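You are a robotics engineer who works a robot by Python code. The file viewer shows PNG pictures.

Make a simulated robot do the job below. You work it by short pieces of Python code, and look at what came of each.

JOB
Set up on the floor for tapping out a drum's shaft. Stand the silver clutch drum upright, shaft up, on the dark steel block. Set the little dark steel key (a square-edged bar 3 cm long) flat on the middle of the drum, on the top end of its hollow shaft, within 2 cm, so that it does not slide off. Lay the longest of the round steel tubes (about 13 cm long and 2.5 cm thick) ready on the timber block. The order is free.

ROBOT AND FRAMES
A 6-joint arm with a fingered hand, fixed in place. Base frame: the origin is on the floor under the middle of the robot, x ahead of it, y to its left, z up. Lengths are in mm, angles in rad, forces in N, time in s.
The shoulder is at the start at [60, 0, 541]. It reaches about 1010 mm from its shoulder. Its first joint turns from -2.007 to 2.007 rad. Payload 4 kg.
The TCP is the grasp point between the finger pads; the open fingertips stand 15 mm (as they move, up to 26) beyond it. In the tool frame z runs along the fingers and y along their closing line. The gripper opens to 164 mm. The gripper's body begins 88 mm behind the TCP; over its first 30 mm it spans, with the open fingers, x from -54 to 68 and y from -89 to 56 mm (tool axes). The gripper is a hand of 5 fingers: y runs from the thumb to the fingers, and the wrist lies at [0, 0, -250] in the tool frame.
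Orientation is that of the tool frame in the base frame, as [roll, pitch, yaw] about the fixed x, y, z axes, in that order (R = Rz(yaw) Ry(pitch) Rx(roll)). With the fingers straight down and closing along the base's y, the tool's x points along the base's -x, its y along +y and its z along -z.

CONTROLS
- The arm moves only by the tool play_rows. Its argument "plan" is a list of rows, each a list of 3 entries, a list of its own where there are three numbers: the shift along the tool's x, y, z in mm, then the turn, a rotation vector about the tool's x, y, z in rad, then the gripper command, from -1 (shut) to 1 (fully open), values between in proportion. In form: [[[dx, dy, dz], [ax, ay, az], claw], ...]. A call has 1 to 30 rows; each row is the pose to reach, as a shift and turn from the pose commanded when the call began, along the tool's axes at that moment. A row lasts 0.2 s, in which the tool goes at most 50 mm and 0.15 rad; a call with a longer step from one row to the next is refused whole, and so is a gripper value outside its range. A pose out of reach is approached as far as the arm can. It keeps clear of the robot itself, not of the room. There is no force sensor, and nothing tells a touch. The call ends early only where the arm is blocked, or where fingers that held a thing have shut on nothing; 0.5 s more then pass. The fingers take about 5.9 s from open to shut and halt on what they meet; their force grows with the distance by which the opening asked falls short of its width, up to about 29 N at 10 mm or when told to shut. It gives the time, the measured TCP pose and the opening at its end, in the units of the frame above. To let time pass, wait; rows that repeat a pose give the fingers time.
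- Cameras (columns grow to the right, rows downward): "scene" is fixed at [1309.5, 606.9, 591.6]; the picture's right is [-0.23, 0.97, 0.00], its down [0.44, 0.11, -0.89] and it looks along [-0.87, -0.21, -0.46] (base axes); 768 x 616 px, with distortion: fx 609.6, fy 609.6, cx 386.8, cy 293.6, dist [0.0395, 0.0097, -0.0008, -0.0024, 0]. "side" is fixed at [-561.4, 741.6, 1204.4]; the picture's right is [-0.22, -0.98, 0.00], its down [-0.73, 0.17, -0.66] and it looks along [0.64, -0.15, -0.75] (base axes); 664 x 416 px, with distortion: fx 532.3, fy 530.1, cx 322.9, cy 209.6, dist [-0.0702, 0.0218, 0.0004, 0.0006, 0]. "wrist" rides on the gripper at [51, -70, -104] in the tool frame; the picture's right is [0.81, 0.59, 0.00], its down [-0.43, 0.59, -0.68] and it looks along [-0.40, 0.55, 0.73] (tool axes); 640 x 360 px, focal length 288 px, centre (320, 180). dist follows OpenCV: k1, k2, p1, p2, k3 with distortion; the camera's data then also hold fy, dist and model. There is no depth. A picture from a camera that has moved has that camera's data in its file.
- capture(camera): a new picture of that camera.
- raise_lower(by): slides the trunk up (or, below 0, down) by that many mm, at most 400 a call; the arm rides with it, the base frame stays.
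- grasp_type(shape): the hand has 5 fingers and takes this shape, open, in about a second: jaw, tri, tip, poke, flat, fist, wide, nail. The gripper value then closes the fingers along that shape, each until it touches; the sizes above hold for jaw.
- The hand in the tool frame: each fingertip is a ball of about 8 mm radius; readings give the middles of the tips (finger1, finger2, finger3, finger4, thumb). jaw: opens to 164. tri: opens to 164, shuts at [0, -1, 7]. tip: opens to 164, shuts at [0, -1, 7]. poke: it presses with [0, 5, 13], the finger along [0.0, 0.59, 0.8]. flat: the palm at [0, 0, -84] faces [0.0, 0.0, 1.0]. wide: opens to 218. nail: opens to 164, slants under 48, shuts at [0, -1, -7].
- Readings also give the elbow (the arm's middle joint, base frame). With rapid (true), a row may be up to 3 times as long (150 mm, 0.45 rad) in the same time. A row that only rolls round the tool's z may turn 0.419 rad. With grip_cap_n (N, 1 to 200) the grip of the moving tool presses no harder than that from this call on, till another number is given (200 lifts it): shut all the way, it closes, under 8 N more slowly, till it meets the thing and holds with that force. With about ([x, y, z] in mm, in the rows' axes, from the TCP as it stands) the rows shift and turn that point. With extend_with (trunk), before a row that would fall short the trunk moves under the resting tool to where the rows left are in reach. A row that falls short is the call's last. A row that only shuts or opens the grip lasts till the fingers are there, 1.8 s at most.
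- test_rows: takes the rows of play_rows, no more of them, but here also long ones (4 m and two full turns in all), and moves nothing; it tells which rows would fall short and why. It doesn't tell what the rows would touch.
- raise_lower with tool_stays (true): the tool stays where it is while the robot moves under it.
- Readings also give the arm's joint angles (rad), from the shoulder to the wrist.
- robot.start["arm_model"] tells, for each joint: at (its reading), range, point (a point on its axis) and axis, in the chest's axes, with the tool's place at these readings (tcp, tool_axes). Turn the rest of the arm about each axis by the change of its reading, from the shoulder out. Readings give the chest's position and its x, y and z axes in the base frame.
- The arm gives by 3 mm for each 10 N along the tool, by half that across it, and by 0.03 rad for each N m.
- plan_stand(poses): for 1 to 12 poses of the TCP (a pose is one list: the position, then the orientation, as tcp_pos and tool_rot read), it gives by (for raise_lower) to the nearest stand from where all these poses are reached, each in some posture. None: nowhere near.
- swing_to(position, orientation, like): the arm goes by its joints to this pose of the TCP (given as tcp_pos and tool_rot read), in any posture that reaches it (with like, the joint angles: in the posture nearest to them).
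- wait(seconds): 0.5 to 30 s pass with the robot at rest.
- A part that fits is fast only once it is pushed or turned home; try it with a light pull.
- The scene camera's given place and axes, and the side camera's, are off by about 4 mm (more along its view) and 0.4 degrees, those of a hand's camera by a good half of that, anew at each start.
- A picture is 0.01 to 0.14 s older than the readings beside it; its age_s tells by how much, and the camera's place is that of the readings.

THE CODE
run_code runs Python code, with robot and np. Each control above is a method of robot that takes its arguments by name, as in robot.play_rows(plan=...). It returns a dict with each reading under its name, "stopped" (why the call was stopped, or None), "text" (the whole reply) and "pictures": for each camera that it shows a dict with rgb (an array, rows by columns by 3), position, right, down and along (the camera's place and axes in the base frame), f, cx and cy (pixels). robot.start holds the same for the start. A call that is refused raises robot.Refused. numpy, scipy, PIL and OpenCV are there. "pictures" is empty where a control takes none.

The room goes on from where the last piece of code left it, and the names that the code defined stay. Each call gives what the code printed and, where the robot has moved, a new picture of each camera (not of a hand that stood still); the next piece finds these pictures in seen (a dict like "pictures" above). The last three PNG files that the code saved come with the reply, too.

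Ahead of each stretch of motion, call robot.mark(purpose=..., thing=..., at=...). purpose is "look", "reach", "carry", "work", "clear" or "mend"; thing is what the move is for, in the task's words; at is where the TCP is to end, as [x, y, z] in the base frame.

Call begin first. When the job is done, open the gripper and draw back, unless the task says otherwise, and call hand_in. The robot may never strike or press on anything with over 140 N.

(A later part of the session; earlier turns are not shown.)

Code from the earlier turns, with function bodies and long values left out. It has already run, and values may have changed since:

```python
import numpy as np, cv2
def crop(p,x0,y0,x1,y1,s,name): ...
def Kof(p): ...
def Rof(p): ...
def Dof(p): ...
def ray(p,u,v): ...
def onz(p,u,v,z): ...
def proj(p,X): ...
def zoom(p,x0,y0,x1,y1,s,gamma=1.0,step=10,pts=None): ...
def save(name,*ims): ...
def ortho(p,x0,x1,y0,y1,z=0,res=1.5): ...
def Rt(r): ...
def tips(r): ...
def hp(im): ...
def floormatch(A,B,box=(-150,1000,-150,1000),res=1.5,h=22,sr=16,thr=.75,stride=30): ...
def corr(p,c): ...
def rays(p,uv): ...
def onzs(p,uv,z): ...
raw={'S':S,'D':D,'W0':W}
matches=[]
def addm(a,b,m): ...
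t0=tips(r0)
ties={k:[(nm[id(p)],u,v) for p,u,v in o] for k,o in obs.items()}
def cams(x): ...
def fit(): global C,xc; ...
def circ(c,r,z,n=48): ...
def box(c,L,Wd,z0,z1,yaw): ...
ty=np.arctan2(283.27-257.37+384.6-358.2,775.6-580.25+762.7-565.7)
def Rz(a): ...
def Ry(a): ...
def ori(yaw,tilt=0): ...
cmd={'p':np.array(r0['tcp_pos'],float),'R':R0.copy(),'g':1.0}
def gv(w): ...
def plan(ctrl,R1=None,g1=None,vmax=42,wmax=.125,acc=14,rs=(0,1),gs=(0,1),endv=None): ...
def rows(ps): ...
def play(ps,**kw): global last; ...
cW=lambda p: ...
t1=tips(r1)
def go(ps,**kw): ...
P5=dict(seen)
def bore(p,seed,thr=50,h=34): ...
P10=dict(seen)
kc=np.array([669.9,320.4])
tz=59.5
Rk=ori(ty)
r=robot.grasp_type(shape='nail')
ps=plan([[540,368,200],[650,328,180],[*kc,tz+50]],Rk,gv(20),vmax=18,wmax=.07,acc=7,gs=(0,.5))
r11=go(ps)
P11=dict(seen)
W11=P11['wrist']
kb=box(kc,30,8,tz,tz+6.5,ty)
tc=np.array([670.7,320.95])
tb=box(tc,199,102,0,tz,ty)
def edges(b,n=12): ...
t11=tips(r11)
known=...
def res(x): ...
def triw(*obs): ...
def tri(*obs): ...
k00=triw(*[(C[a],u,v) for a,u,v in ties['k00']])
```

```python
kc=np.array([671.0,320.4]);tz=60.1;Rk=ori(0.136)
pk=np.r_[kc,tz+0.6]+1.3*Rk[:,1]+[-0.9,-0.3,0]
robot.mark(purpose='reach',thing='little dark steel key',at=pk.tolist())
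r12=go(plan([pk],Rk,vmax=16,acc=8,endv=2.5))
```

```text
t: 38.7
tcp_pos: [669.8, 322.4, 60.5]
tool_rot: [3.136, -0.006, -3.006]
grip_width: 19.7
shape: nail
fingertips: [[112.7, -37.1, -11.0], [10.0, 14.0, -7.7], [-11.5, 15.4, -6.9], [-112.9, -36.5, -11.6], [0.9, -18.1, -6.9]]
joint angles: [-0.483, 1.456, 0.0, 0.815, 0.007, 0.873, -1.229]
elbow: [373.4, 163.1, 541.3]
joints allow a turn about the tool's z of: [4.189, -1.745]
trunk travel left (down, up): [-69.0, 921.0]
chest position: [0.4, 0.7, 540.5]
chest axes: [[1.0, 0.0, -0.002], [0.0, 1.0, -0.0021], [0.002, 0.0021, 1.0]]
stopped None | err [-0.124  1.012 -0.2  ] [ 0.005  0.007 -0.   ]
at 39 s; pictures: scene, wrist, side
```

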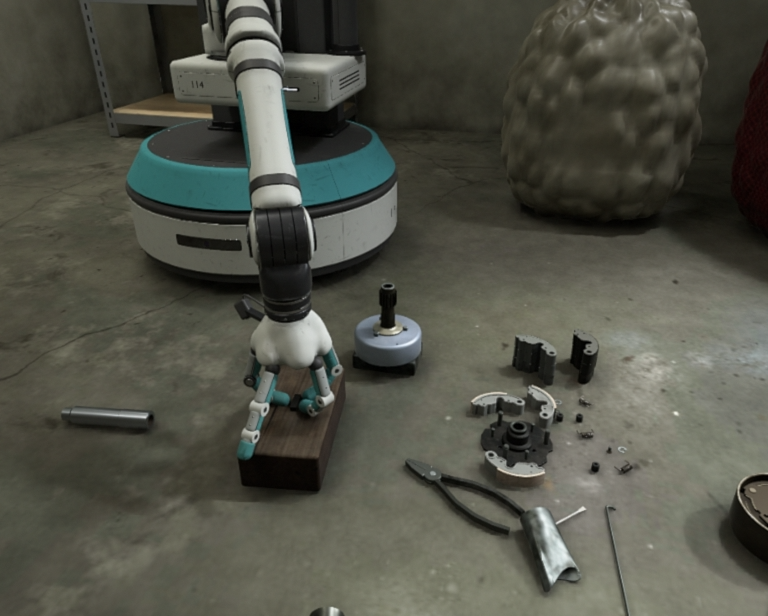

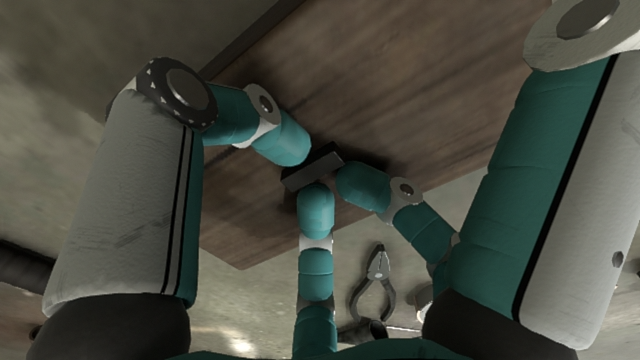

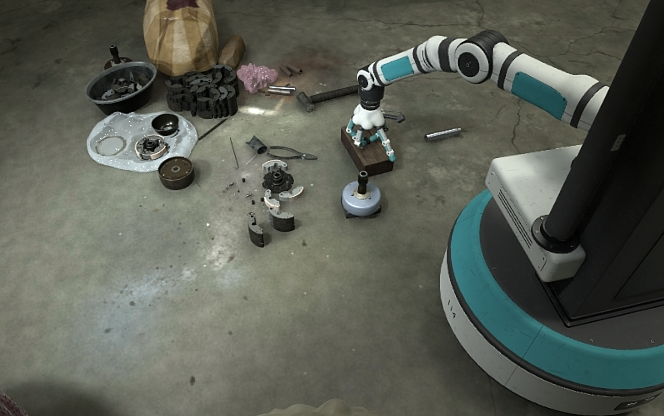

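```python
P12=dict(seen);W12=P12['wrist']
kb=box(kc,29.5,8.2,tz,66.7,.14)
save('a.png',zoom(W12,260,115,380,225,7,.5,pts=proj(cW(W12),np.vstack([kb,tips(r12)]))),zoom(P12['scene'],265,375,335,430,10,.55,pts=proj(C['S'],np.vstack([kb,tips(r12)]))))
```

```text
at 39 s; pictures: a.png
```

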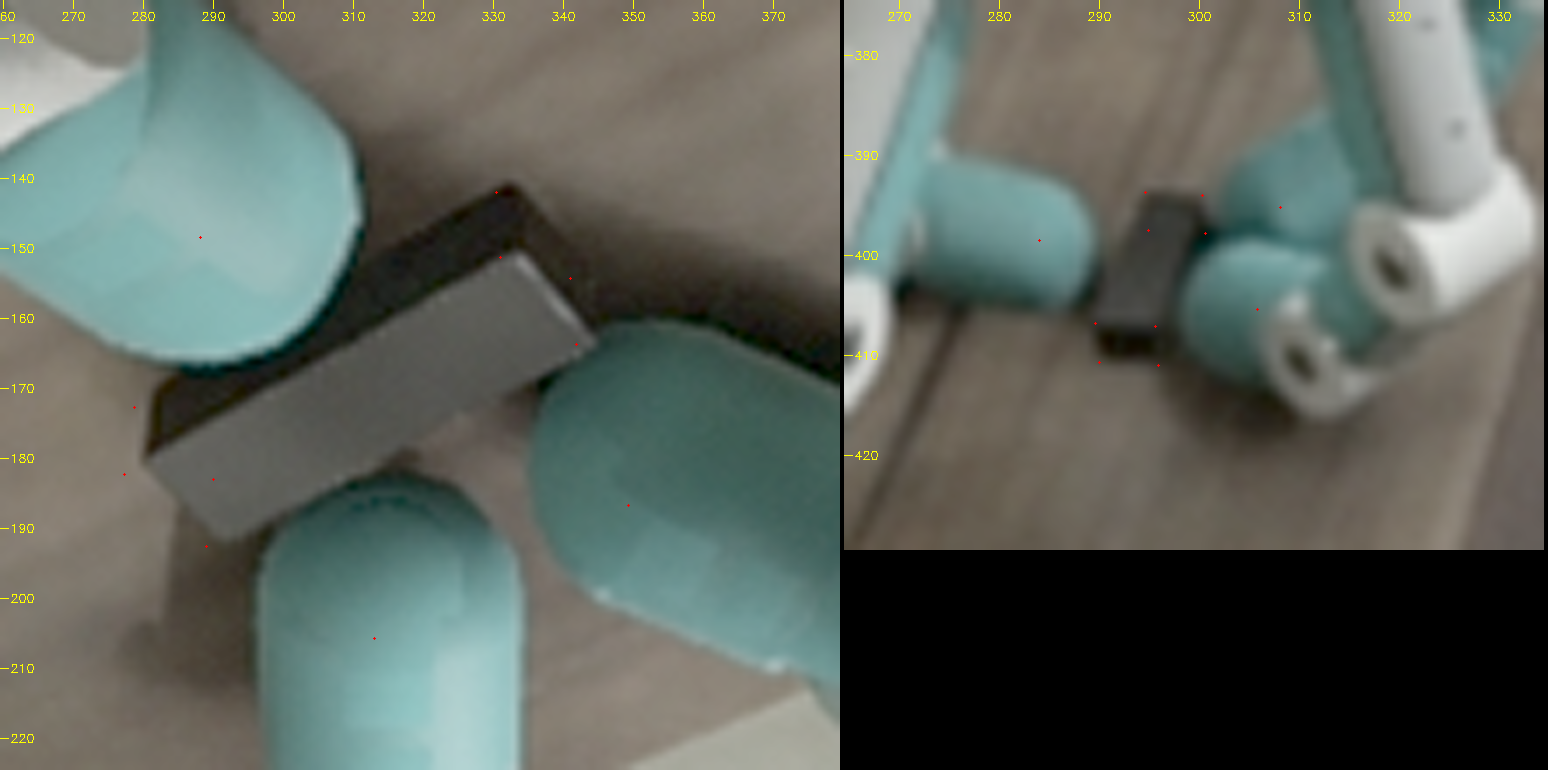

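```python
r13=play([(pk,Rk,-1.0)],grip_cap_n=5)
sh=np.array([450.0,400.0,146.0])
P13={'wrist':robot.capture(camera='wrist')['pictures']['wrist']}
if 3.5<r13['grip_width']<11:
    robot.mark(purpose='carry',thing='little dark steel key',at=(sh+[0,1,1]).tolist())
    r14=go([(pk+[0,0,z],Rk,-1.0) for z in (4,12,20,28,35)])
```

```text
t: 40.0
tcp_pos: [669.6, 322.6, 60.2]
tool_rot: [3.139, -0.006, -3.004]
grip_width: 8.8
shape: nail
fingertips: [[104.9, -33.7, -3.8], [7.0, 10.6, -7.3], [-6.2, 9.8, -8.4], [-106.5, -34.5, -4.6], [-0.5, -10.7, -8.0]]
joint angles: [-0.483, 1.456, 0.0, 0.815, 0.007, 0.871, -1.229]
elbow: [373.4, 163.1, 541.3]
joints allow a turn about the tool's z of: [4.189, -1.745]
trunk travel left (down, up): [-69.0, 921.0]
chest position: [0.4, 0.7, 540.4]
chest axes: [[1.0, 0.0, -0.0019], [0.0, 1.0, -0.0021], [0.0019, 0.0021, 1.0]]
stopped None | err [-0.324  1.212 -0.5  ] [0.002 0.006 0.002]
t: 41.4
tcp_pos: [669.3, 322.4, 94.8]
tool_rot: [3.139, -0.005, -3.006]
grip_width: 8.2
shape: nail
fingertips: [[94.6, -31.7, 3.4], [7.3, 10.0, -7.1], [-7.3, 9.5, -6.7], [-92.6, -30.1, 3.1], [-0.5, -10.7, -8.0]]
joint angles: [-0.483, 1.363, 0.0, 0.897, 0.007, 0.881, -1.229]
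elbow: [373.3, 165.2, 576.7]
joints allow a turn about the tool's z of: [4.189, -1.745]
trunk travel left (down, up): [-69.0, 921.0]
chest position: [0.4, 0.8, 540.4]
chest axes: [[1.0, 0.0, -0.0021], [0.0, 1.0, -0.0021], [0.0021, 0.0021, 1.0]]
stopped None | err [-0.624  1.012 -0.9  ] [ 0.002  0.005 -0.   ]
at 41 s; pictures: scene, wrist, side
```

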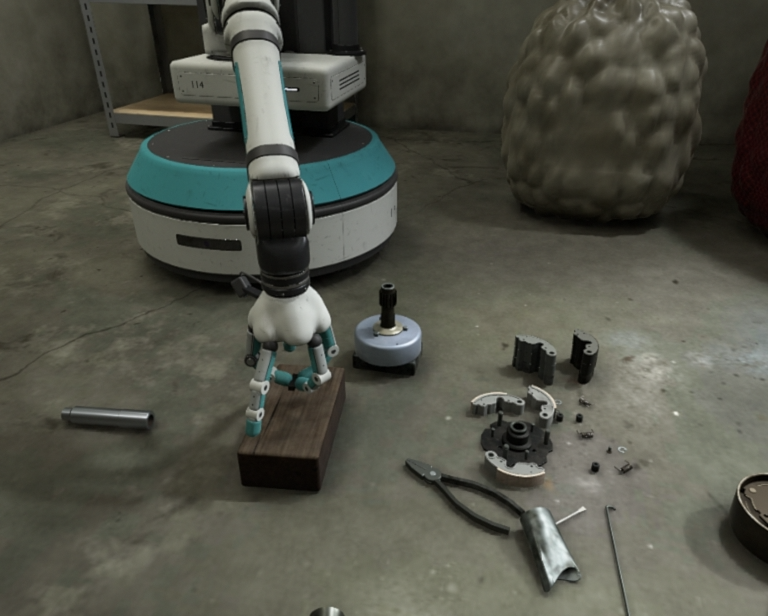

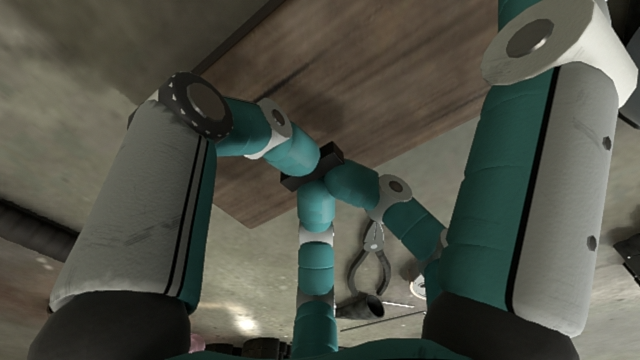

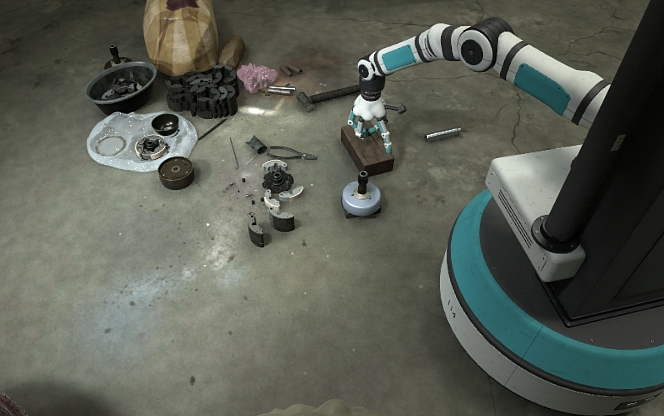

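```python
P14=dict(seen);W14=P14['wrist']
kt=(kb-np.array(r12['tcp_pos']))@Rt(r12);print(kt)
k14=kt@Rt(r14).T+r14['tcp_pos']
save('a.png',zoom(P13['wrist'],270,125,360,205,6,.45),zoom(W14,270,125,360,205,6,.45,pts=proj(cW(W14),k14)),zoom(P14['scene'],272,360,318,400,11,.5,pts=proj(C['S'],k14)))
```

```text
[[ 13.811  -6.311   0.448]
 [ 13.847   1.888   0.494]
 [-15.653   2.019   0.317]
 [-15.689  -6.18    0.271]
 [ 13.85   -6.275  -6.152]
 [ 13.886   1.925  -6.106]
 [-15.613   2.056  -6.282]
 [-15.649  -6.144  -6.328]]
at 41 s; pictures: a.png
```

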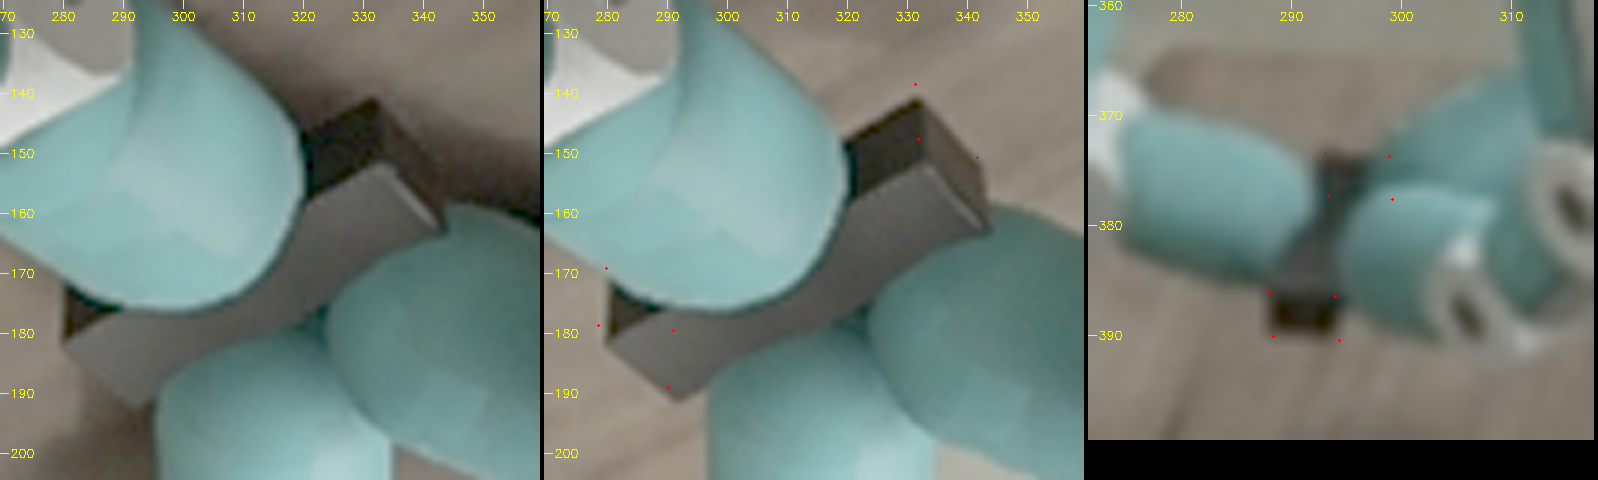

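```python
Rs=ori(0.24);ktool=np.array([-0.7,-1.6,0.3])
psh=sh-Rs@ktool
r15=go(plan([pk+[-15,5,130],psh+[60,-20,70],psh+[0,0,10]],Rs,vmax=26,acc=6,endv=3))
```

```text
t: 45.3
tcp_pos: [449.3, 402.1, 158.0]
tool_rot: [3.14, -0.002, -2.898]
grip_width: 8.1
shape: nail
fingertips: [[94.6, -31.7, 3.4], [7.3, 10.0, -7.1], [-7.3, 9.5, -6.7], [-92.6, -30.1, 3.1], [-0.5, -10.7, -8.0]]
joint angles: [-0.799, 0.918, 0.0, 1.641, 0.007, 0.581, -1.019]
elbow: [272.9, 218.9, 727.0]
joints allow a turn about the tool's z of: [4.014, -1.92]
trunk travel left (down, up): [-69.0, 921.0]
chest position: [0.0, 1.0, 540.4]
chest axes: [[1.0, 0.0, -0.0013], [0.0, 1.0, -0.0025], [0.0013, 0.0025, 1.0]]
stopped None | err [0.36  0.712 1.7  ] [0.001 0.002 0.004]
at 45 s; pictures: scene, wrist, side
```

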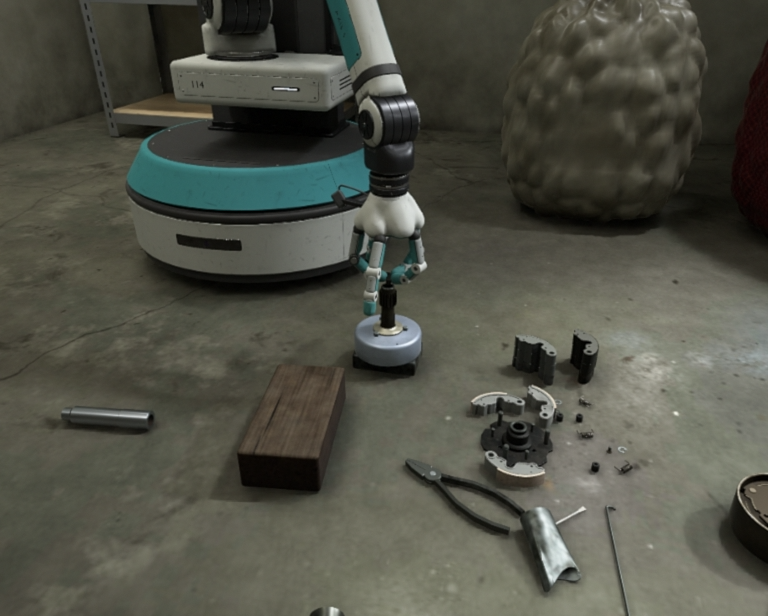

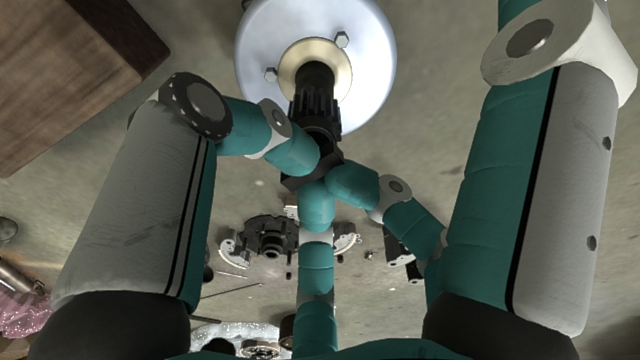

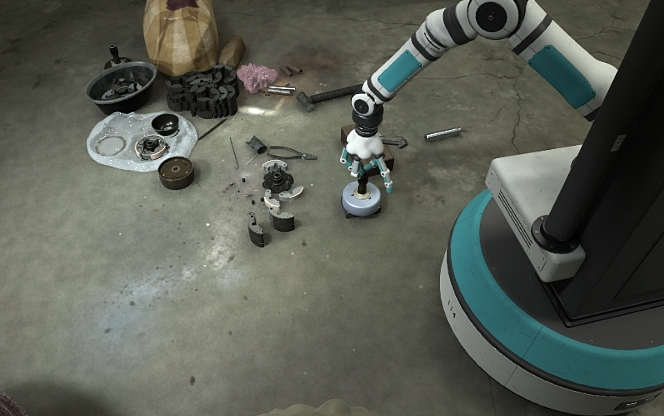

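```python
P15=dict(seen);W15=P15['wrist']
k15=box(sh,29.5,8.2,157,163.6,.243)
m=np.vstack([k15,circ(sh,10.5,146,32),circ(sh,7.5,146,24)])
save('a.png',zoom(W15,270,105,360,205,8,.4,pts=proj(cW(W15),m)),zoom(P15['scene'],365,255,412,305,16,.5,pts=proj(C['S'],m)))
save('b.png',zoom(P15['side'],345,155,382,195,18,.5,pts=proj(C['D'],k15)))
```

```text
at 45 s; pictures: a.png, b.png
```

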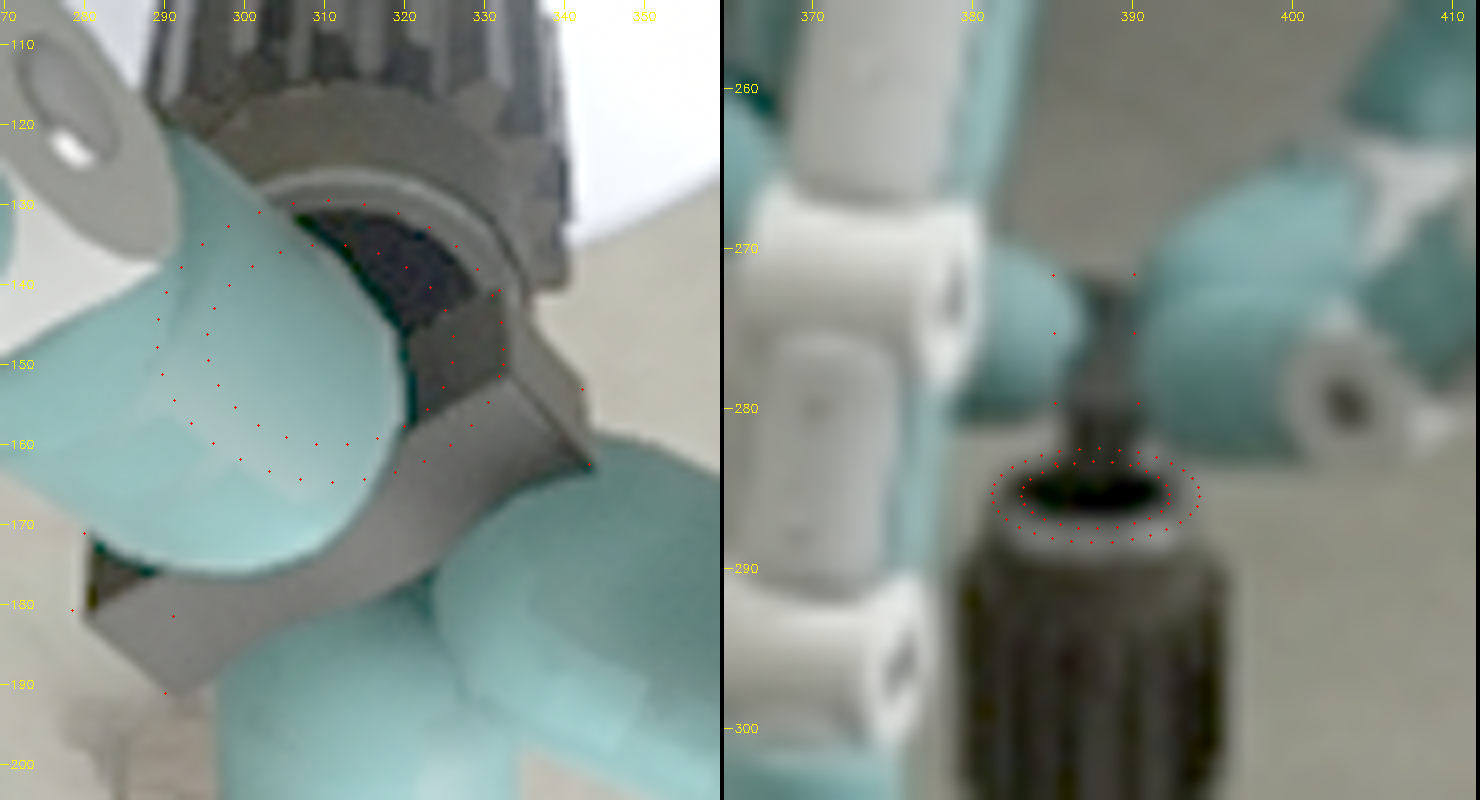

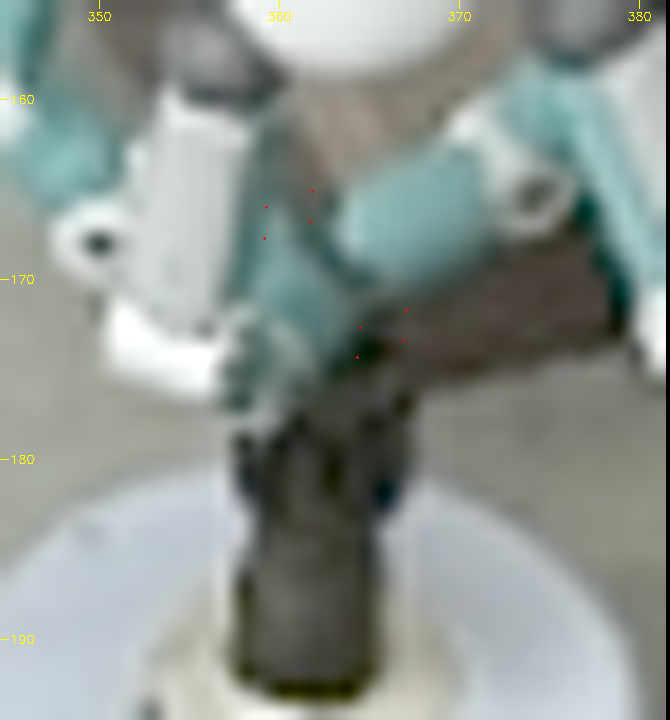

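```python
save('a.png',zoom(W15,255,20,365,100,7,.8),zoom(P10['wrist'],270,10,380,90,7,.8))
mm=floormatch(C['D'],cW(W15),box=(100,900,300,1000),stride=15,thr=.85)
for x in mm[::3]: print(x[0],x[1]-x[0],round(x[2],2))
m=np.vstack([circ(sh,55.5,28,72),circ(sh,55.5,60,72),circ(sh,10.5,146,32),circ(sh,11.5,76,32)])
save('b.png',zoom(W15,225,0,405,150,4,.8,step=20,pts=proj(cW(W15),m)),zoom(P10['wrist'],235,0,415,150,4,.8,step=20,pts=proj(C['W10'],m)))
```

```text
[820.5 830.5   0. ] [-3.044 -1.146  0.   ] 0.88
[798.  785.5   0. ] [-4.122  0.419  0.   ] 0.85
[775.5 785.5   0. ] [-3.155  0.122  0.   ] 0.88
[753.  785.5   0. ] [-3.085 -0.565  0.   ] 0.9
[730.5 785.5   0. ] [-2.767 -1.094  0.   ] 0.9
[550.5 920.5   0. ] [-2.396 -2.034  0.   ] 0.96
[528.  920.5   0. ] [-2.558 -1.998  0.   ] 0.96
[528. 853.   0.] [-2.384 -1.622  0.   ] 0.97
[528.  785.5   0. ] [-2.602 -1.468  0.   ] 0.9
[505.5 898.    0. ] [-2.379 -1.935  0.   ] 0.97
[505.5 830.5   0. ] [-2.226 -1.47   0.   ] 0.94
at 45 s; pictures: a.png, b.png
```

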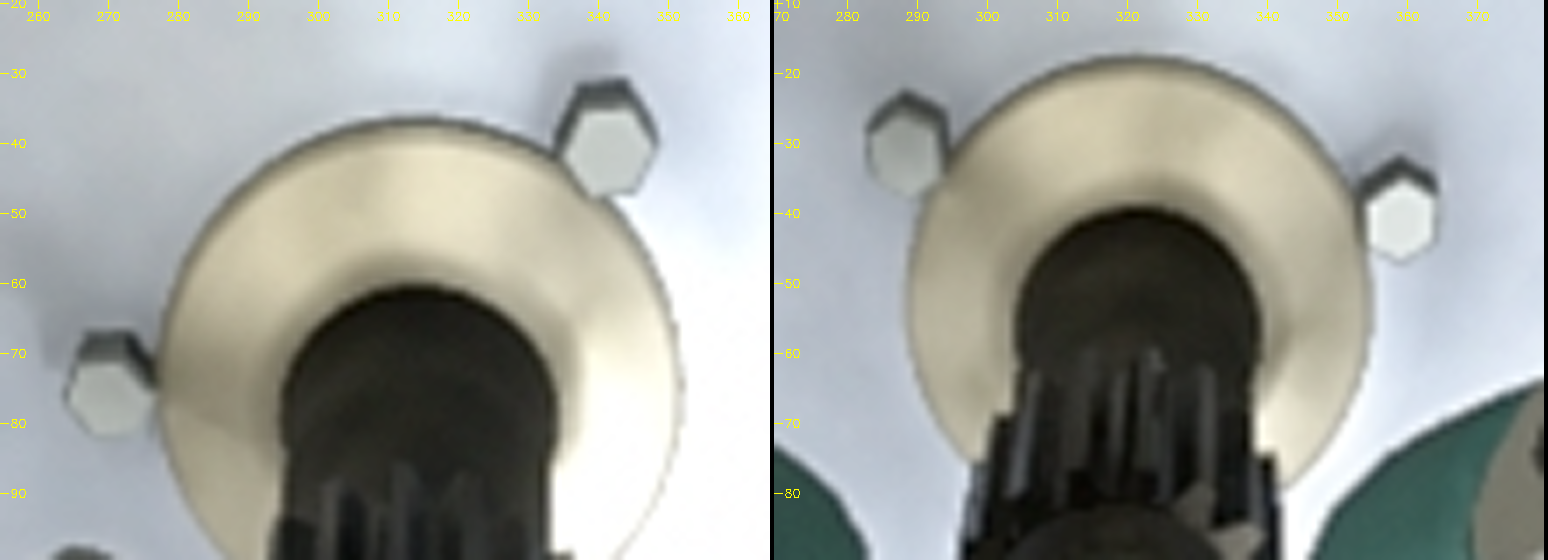

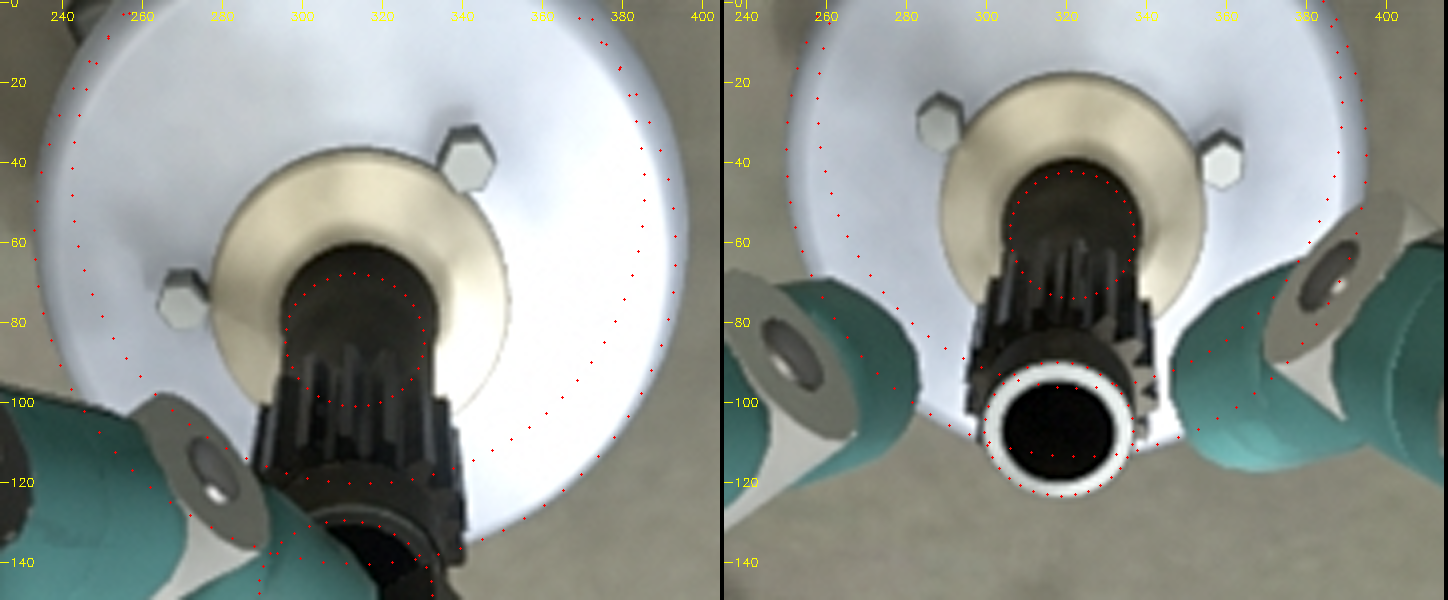

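```python
ps1=psh+[-1.4,-1.0,-0.7]
r16=go(plan([ps1],vmax=5,acc=3,endv=1.0))
P16={k:robot.capture(camera=k)['pictures'][k] for k in ('wrist','scene')}
k16=box(sh,29.5,8.2,146,152.6,.243)
m=np.vstack([k16,circ(sh,10.5,146,32),circ(sh,7.5,146,24)])
save('a.png',zoom(P16['wrist'],270,105,360,205,8,.4,pts=proj(cW(P16['wrist']),m)),zoom(P16['scene'],365,255,412,305,16,.5,pts=proj(C['S'],k16)))
```

```text
t: 46.6
tcp_pos: [447.6, 401.2, 146.7]
tool_rot: [3.138, -0.002, -2.898]
grip_width: 8.4
shape: nail
fingertips: [[94.6, -31.7, 3.4], [6.6, 9.6, -7.8], [-6.6, 9.7, -7.4], [-92.6, -30.1, 3.1], [-0.1, -12.4, -8.6]]
joint angles: [-0.801, 0.937, 0.0, 1.641, 0.007, 0.56, -1.019]
elbow: [270.7, 220.9, 721.9]
joints allow a turn about the tool's z of: [4.014, -1.92]
trunk travel left (down, up): [-69.0, 921.0]
chest position: [-0.1, 0.9, 540.5]
chest axes: [[1.0, 0.0, -0.0012], [0.0, 1.0, -0.0024], [0.0012, 0.0024, 1.0]]
stopped None | err [0.06  0.812 1.1  ] [0.003 0.003 0.004]
at 47 s; pictures: scene, wrist, side, a.png
```

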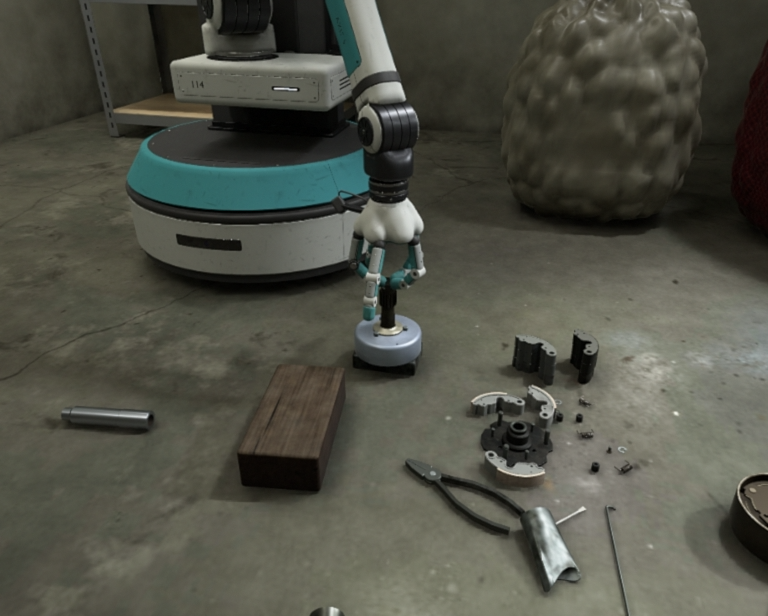

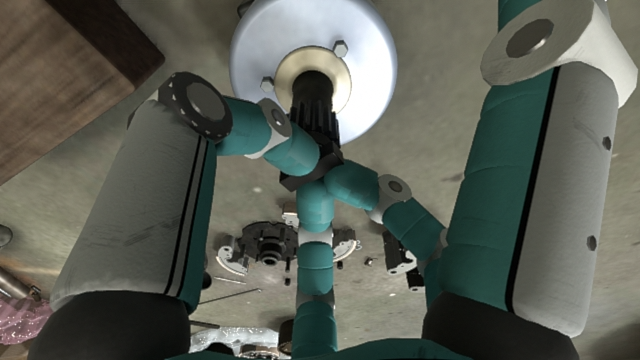

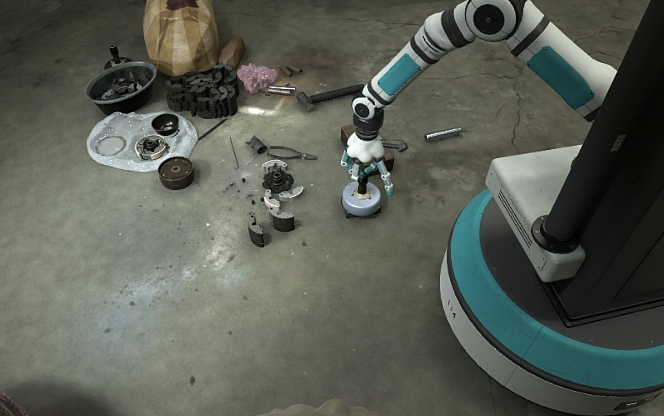

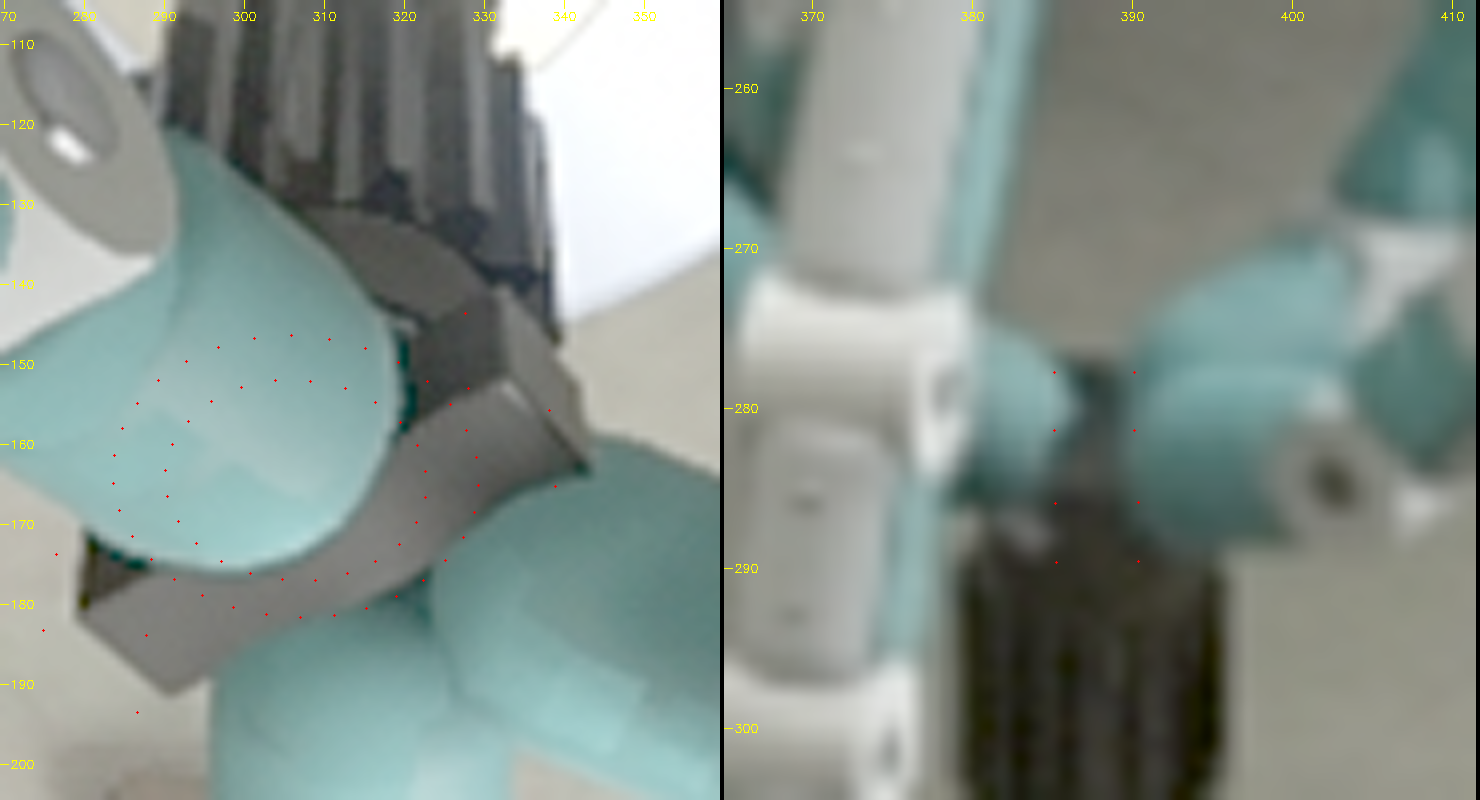

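```python
up=ps1+[0,0,55]
robot.mark(purpose='clear',thing='little dark steel key',at=up.tolist())
r=play([(ps1,Rs,gv(24))])
P17={k:robot.capture(camera=k)['pictures'][k] for k in ('wrist','scene')}
if r['grip_width']>18:
    r18=go(plan([up],vmax=24,acc=7,endv=14))
save('a.png',zoom(P17['wrist'],270,105,360,205,8,.4),zoom(P17['scene'],365,255,412,305,16,.5))
```

```text
t: 48.1
tcp_pos: [447.8, 400.3, 145.1]
tool_rot: [3.14, -0.002, -2.898]
grip_width: 24.7
shape: nail
fingertips: [[112.3, -36.0, -10.3], [12.2, 17.5, -7.0], [-12.5, 17.4, -6.7], [-111.3, -36.0, -9.7], [0.1, -20.5, -6.8]]
joint angles: [-0.801, 0.939, 0.0, 1.641, 0.007, 0.56, -1.019]
elbow: [274.2, 220.5, 718.4]
joints allow a turn about the tool's z of: [4.014, -1.92]
trunk travel left (down, up): [-69.0, 921.0]
chest position: [0.0, 1.0, 540.4]
chest axes: [[1.0, 0.0, -0.0013], [0.0, 1.0, -0.0025], [0.0013, 0.0025, 1.0]]
stopped None | err [ 0.26  -0.088 -0.5  ] [0.001 0.002 0.004]
t: 49.6
tcp_pos: [447.5, 400.5, 200.3]
tool_rot: [3.14, -0.002, -2.898]
grip_width: 24.3
shape: nail
fingertips: [[110.8, -35.9, -8.8], [12.2, 17.5, -7.0], [-11.6, 15.6, -7.4], [-111.7, -36.7, -10.6], [-0.3, -20.3, -7.0]]
joint angles: [-0.801, 0.819, 0.0, 1.684, 0.007, 0.637, -1.018]
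elbow: [256.4, 205.6, 755.0]
joints allow a turn about the tool's z of: [4.014, -1.92]
trunk travel left (down, up): [-69.0, 921.0]
chest position: [0.0, 0.9, 540.4]
chest axes: [[1.0, 0.0, -0.0012], [0.0, 1.0, -0.0025], [0.0012, 0.0025, 1.0]]
stopped None | err [-0.04   0.112 -0.3  ] [0.001 0.002 0.004]
at 50 s; pictures: scene, wrist, side, a.png
```

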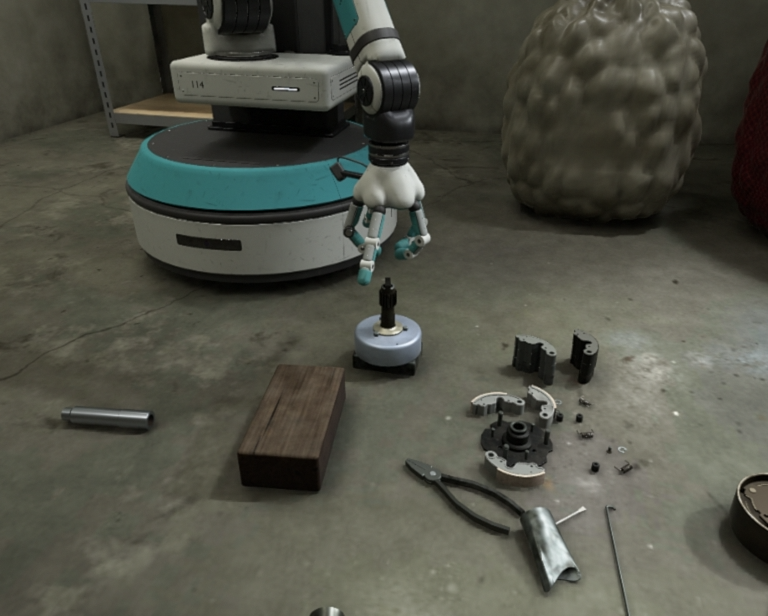

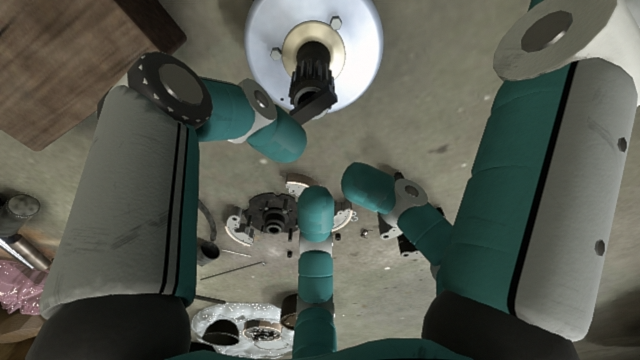

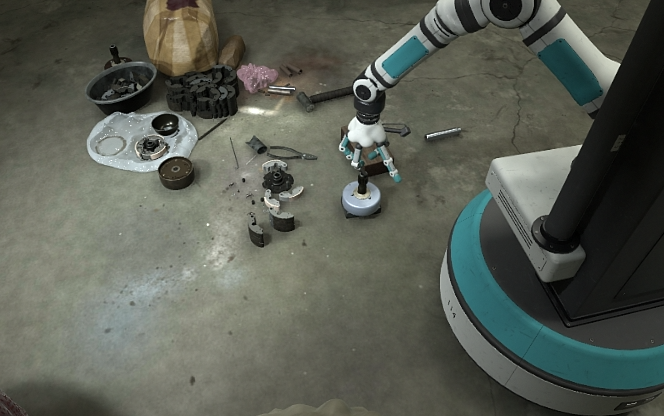

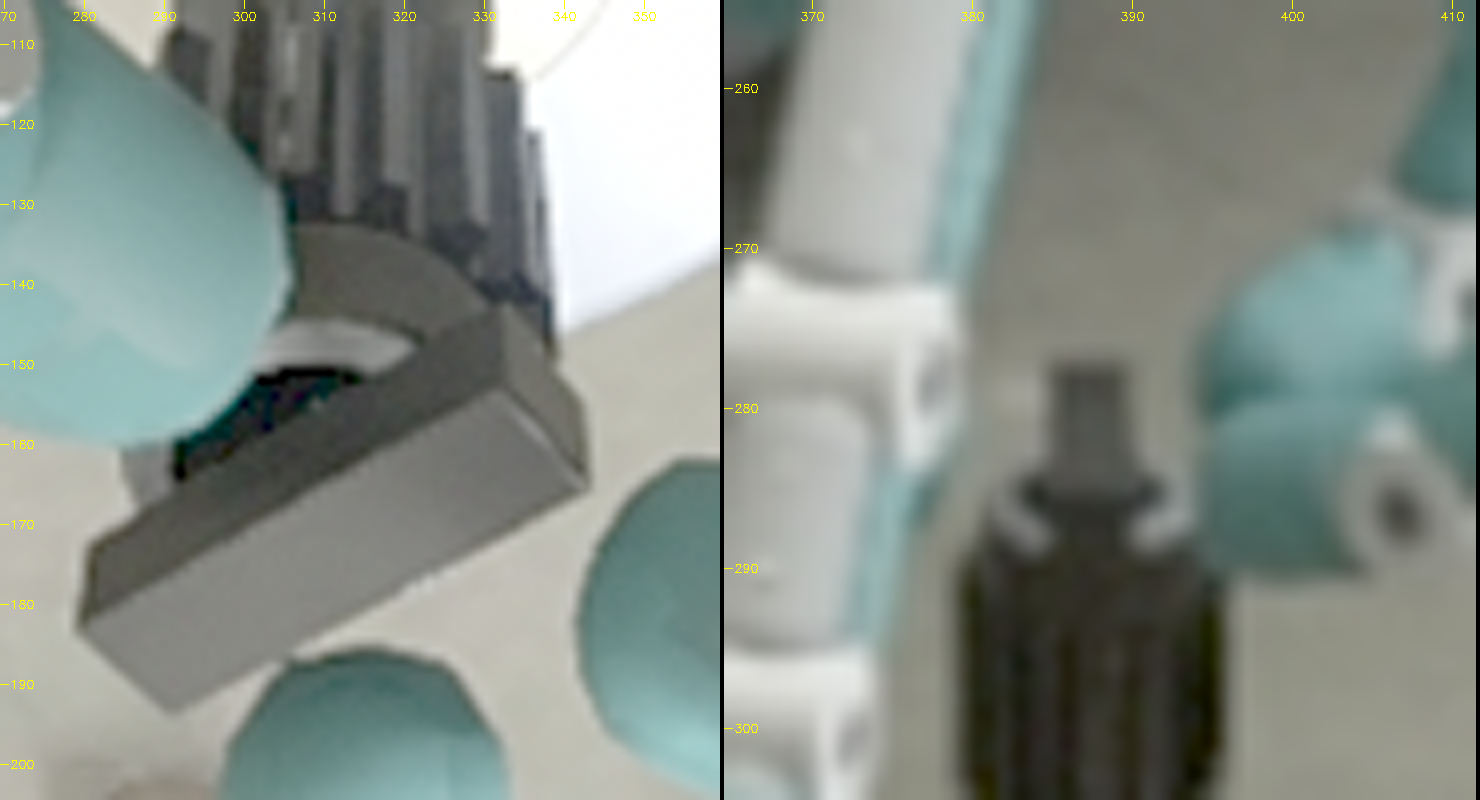

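```python
P18=dict(seen)
tA=np.array([697.3,104.1]);tB=np.array([711.3,-29.2]);ua=(tA-tB)/np.linalg.norm(tA-tB)
tcn=(tA+tB)/2+2*ua;Ru=ori(np.arctan2(ua[1],ua[0])-np.pi)
pu=np.r_[tcn,17]+2.1*Ru[:,1]
robot.mark(purpose='reach',thing='longest round steel tube',at=pu.tolist())
r=robot.grasp_type(shape='tri');cmd['g']=gv(r['grip_width']);print(r['grip_width'])
ps=plan([[540,280,235],pu+[-10,15,190],pu+[0,0,55]],Ru,gv(56),vmax=42,wmax=.135,gs=(0,.8),rs=(0,.95))
print(len(ps))
r19=go(ps,grip_cap_n=200)
```

```text
158.0
18
t: 54.5
tcp_pos: [706.8, 38.9, 70.2]
tool_rot: [-3.14, -0.003, 1.673]
grip_width: 55.8
shape: tri
fingertips: [[111.2, -36.2, -10.4], [20.4, 28.9, 6.6], [-21.0, 29.1, 6.2], [-111.7, -36.7, -10.6], [0.1, -36.2, 7.2]]
joint angles: [-0.058, 1.297, 0.0, 1.119, 0.007, 0.724, -0.051]
elbow: [408.0, 20.2, 600.0]
joints allow a turn about the tool's z of: [2.967, -2.967]
trunk travel left (down, up): [-69.0, 921.0]
chest position: [0.7, 0.8, 542.0]
chest axes: [[1.0, 0.0, -0.0023], [0.0, 1.0, -0.001], [0.0023, 0.001, 1.0]]
stopped None | err [ 0.62  -0.758 -1.8  ] [ 0.003  0.002 -0.002]
at 55 s; pictures: scene, wrist, side
```

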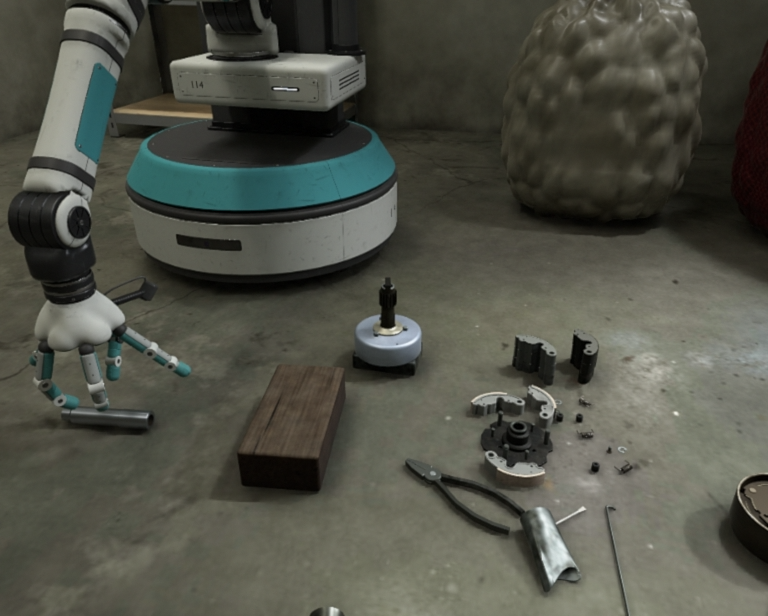

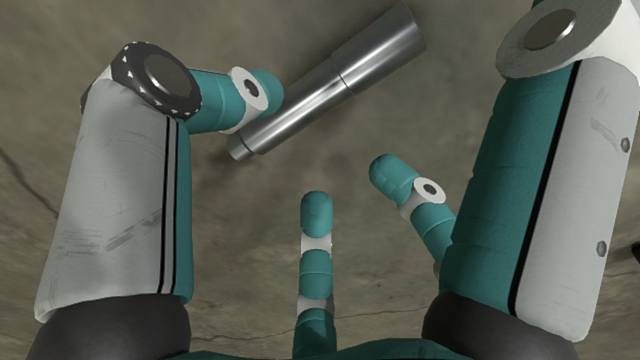

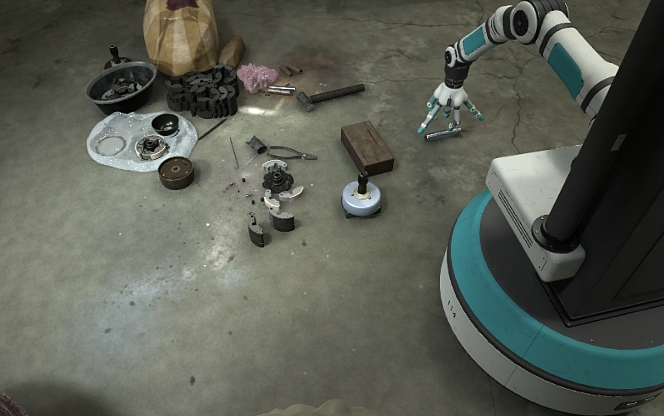

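```python
P19=dict(seen);W19=P19['wrist']
def ring(c,u,r,n=24):
    u=np.r_[u[:2],0];v=np.cross([0,0,1],u);a=np.linspace(0,2*np.pi,n,endpoint=False)
    return np.array(c)+r*(np.outer(np.cos(a),v)+np.outer(np.sin(a),[0,0,1]))
m=np.vstack([ring(np.r_[tA,12.7],ua,12.7),ring(np.r_[tcn,12.7],ua,12.5),ring(np.r_[tB+13*ua,12.7],ua,12.5),ring(np.r_[tB,12.7],ua,9.5)])
save('a.png',zoom(W19,210,0,440,175,5,.7,step=20,pts=proj(cW(W19),m)))
```

```text
at 55 s; pictures: a.png
```

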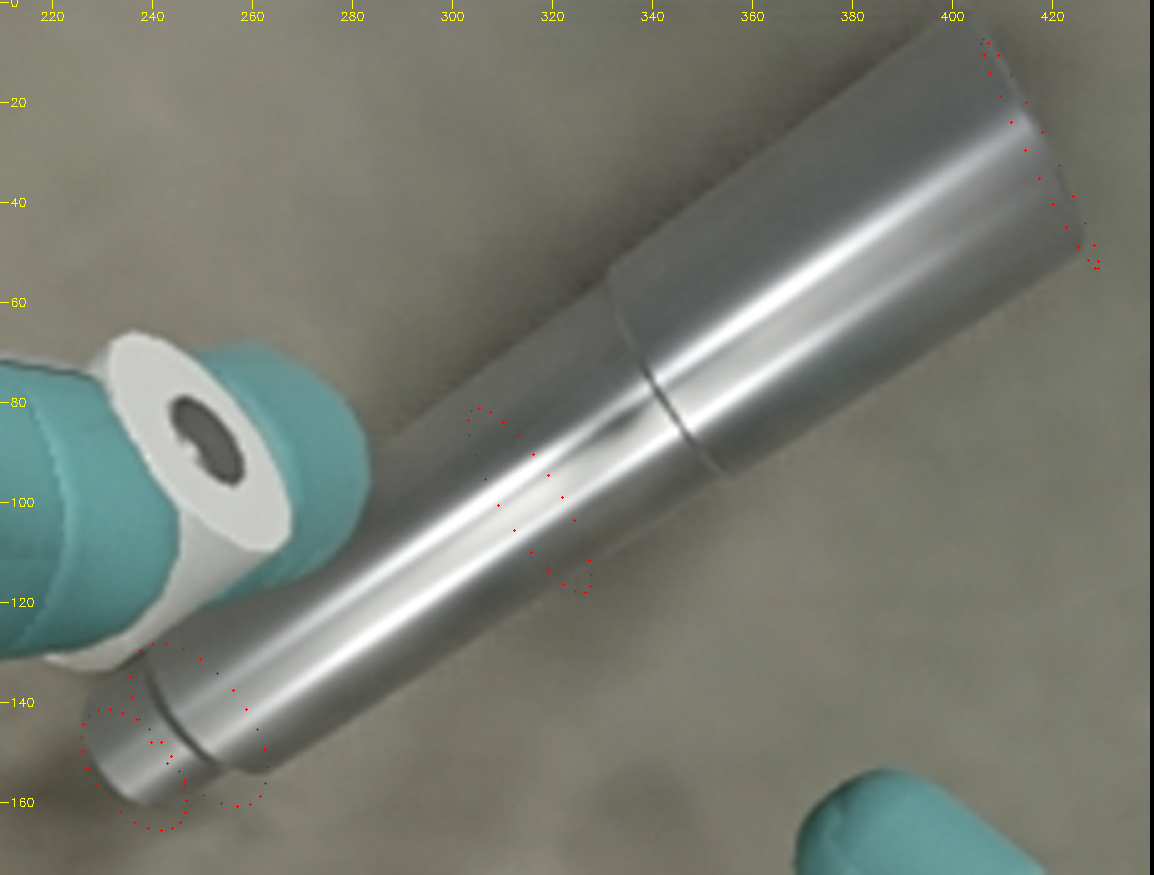

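```python
print(onz(C['S'],150.3,419.5,13.2),onz(C['S'],62.5,413.5,12.5))
pu=np.r_[tcn,17.3]+(2.1-2.6)*Ru[:,1]
robot.mark(purpose='reach',thing='longest round steel tube',at=pu.tolist())
ps=plan([pu],None,gv(42),vmax=18,acc=8,endv=3)+[(pu,Ru,-1.0)]*2
r20=go(ps)
P20={k:robot.capture(camera=k)['pictures'][k] for k in ('wrist','scene')}
Rl=ori(ty);pl=np.r_[tc,tz+17.3]+2.1*Rl[:,1]+2*Rl[:,0]
if 18<r20['grip_width']<30:
    robot.mark(purpose='carry',thing='longest round steel tube',at=pl.tolist())
    r21=go(plan([pu+[0,0,25]],vmax=12,acc=4,endv=8))
save('a.png',zoom(P20['wrist'],170,20,500,260,3,.6,step=20))
```

```text
[695.957 103.176  13.2  ] [710.923 -29.614  12.5  ]
t: 58.7
tcp_pos: [704.1, 39.9, 17.1]
tool_rot: [-3.14, -0.003, 1.673]
grip_width: 32.6
shape: tri
fingertips: [[90.9, -30.3, 3.8], [8.0, 14.0, 4.0], [-8.0, 14.7, 2.9], [-95.4, -31.9, 1.9], [0.5, -20.8, 4.1]]
joint angles: [-0.061, 1.426, 0.0, 1.019, 0.007, 0.695, -0.049]
elbow: [411.8, 22.4, 552.3]
joints allow a turn about the tool's z of: [2.967, -2.967]
trunk travel left (down, up): [-69.0, 921.0]
chest position: [0.8, 0.9, 541.9]
chest axes: [[1.0, 0.0, -0.0026], [0.0, 1.0, -0.0011], [0.0026, 0.0011, 1.0]]
stopped None | err [ 0.506  0.513 -0.2  ] [ 0.003  0.002 -0.002]
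at 59 s; pictures: scene, wrist, side, a.png
```

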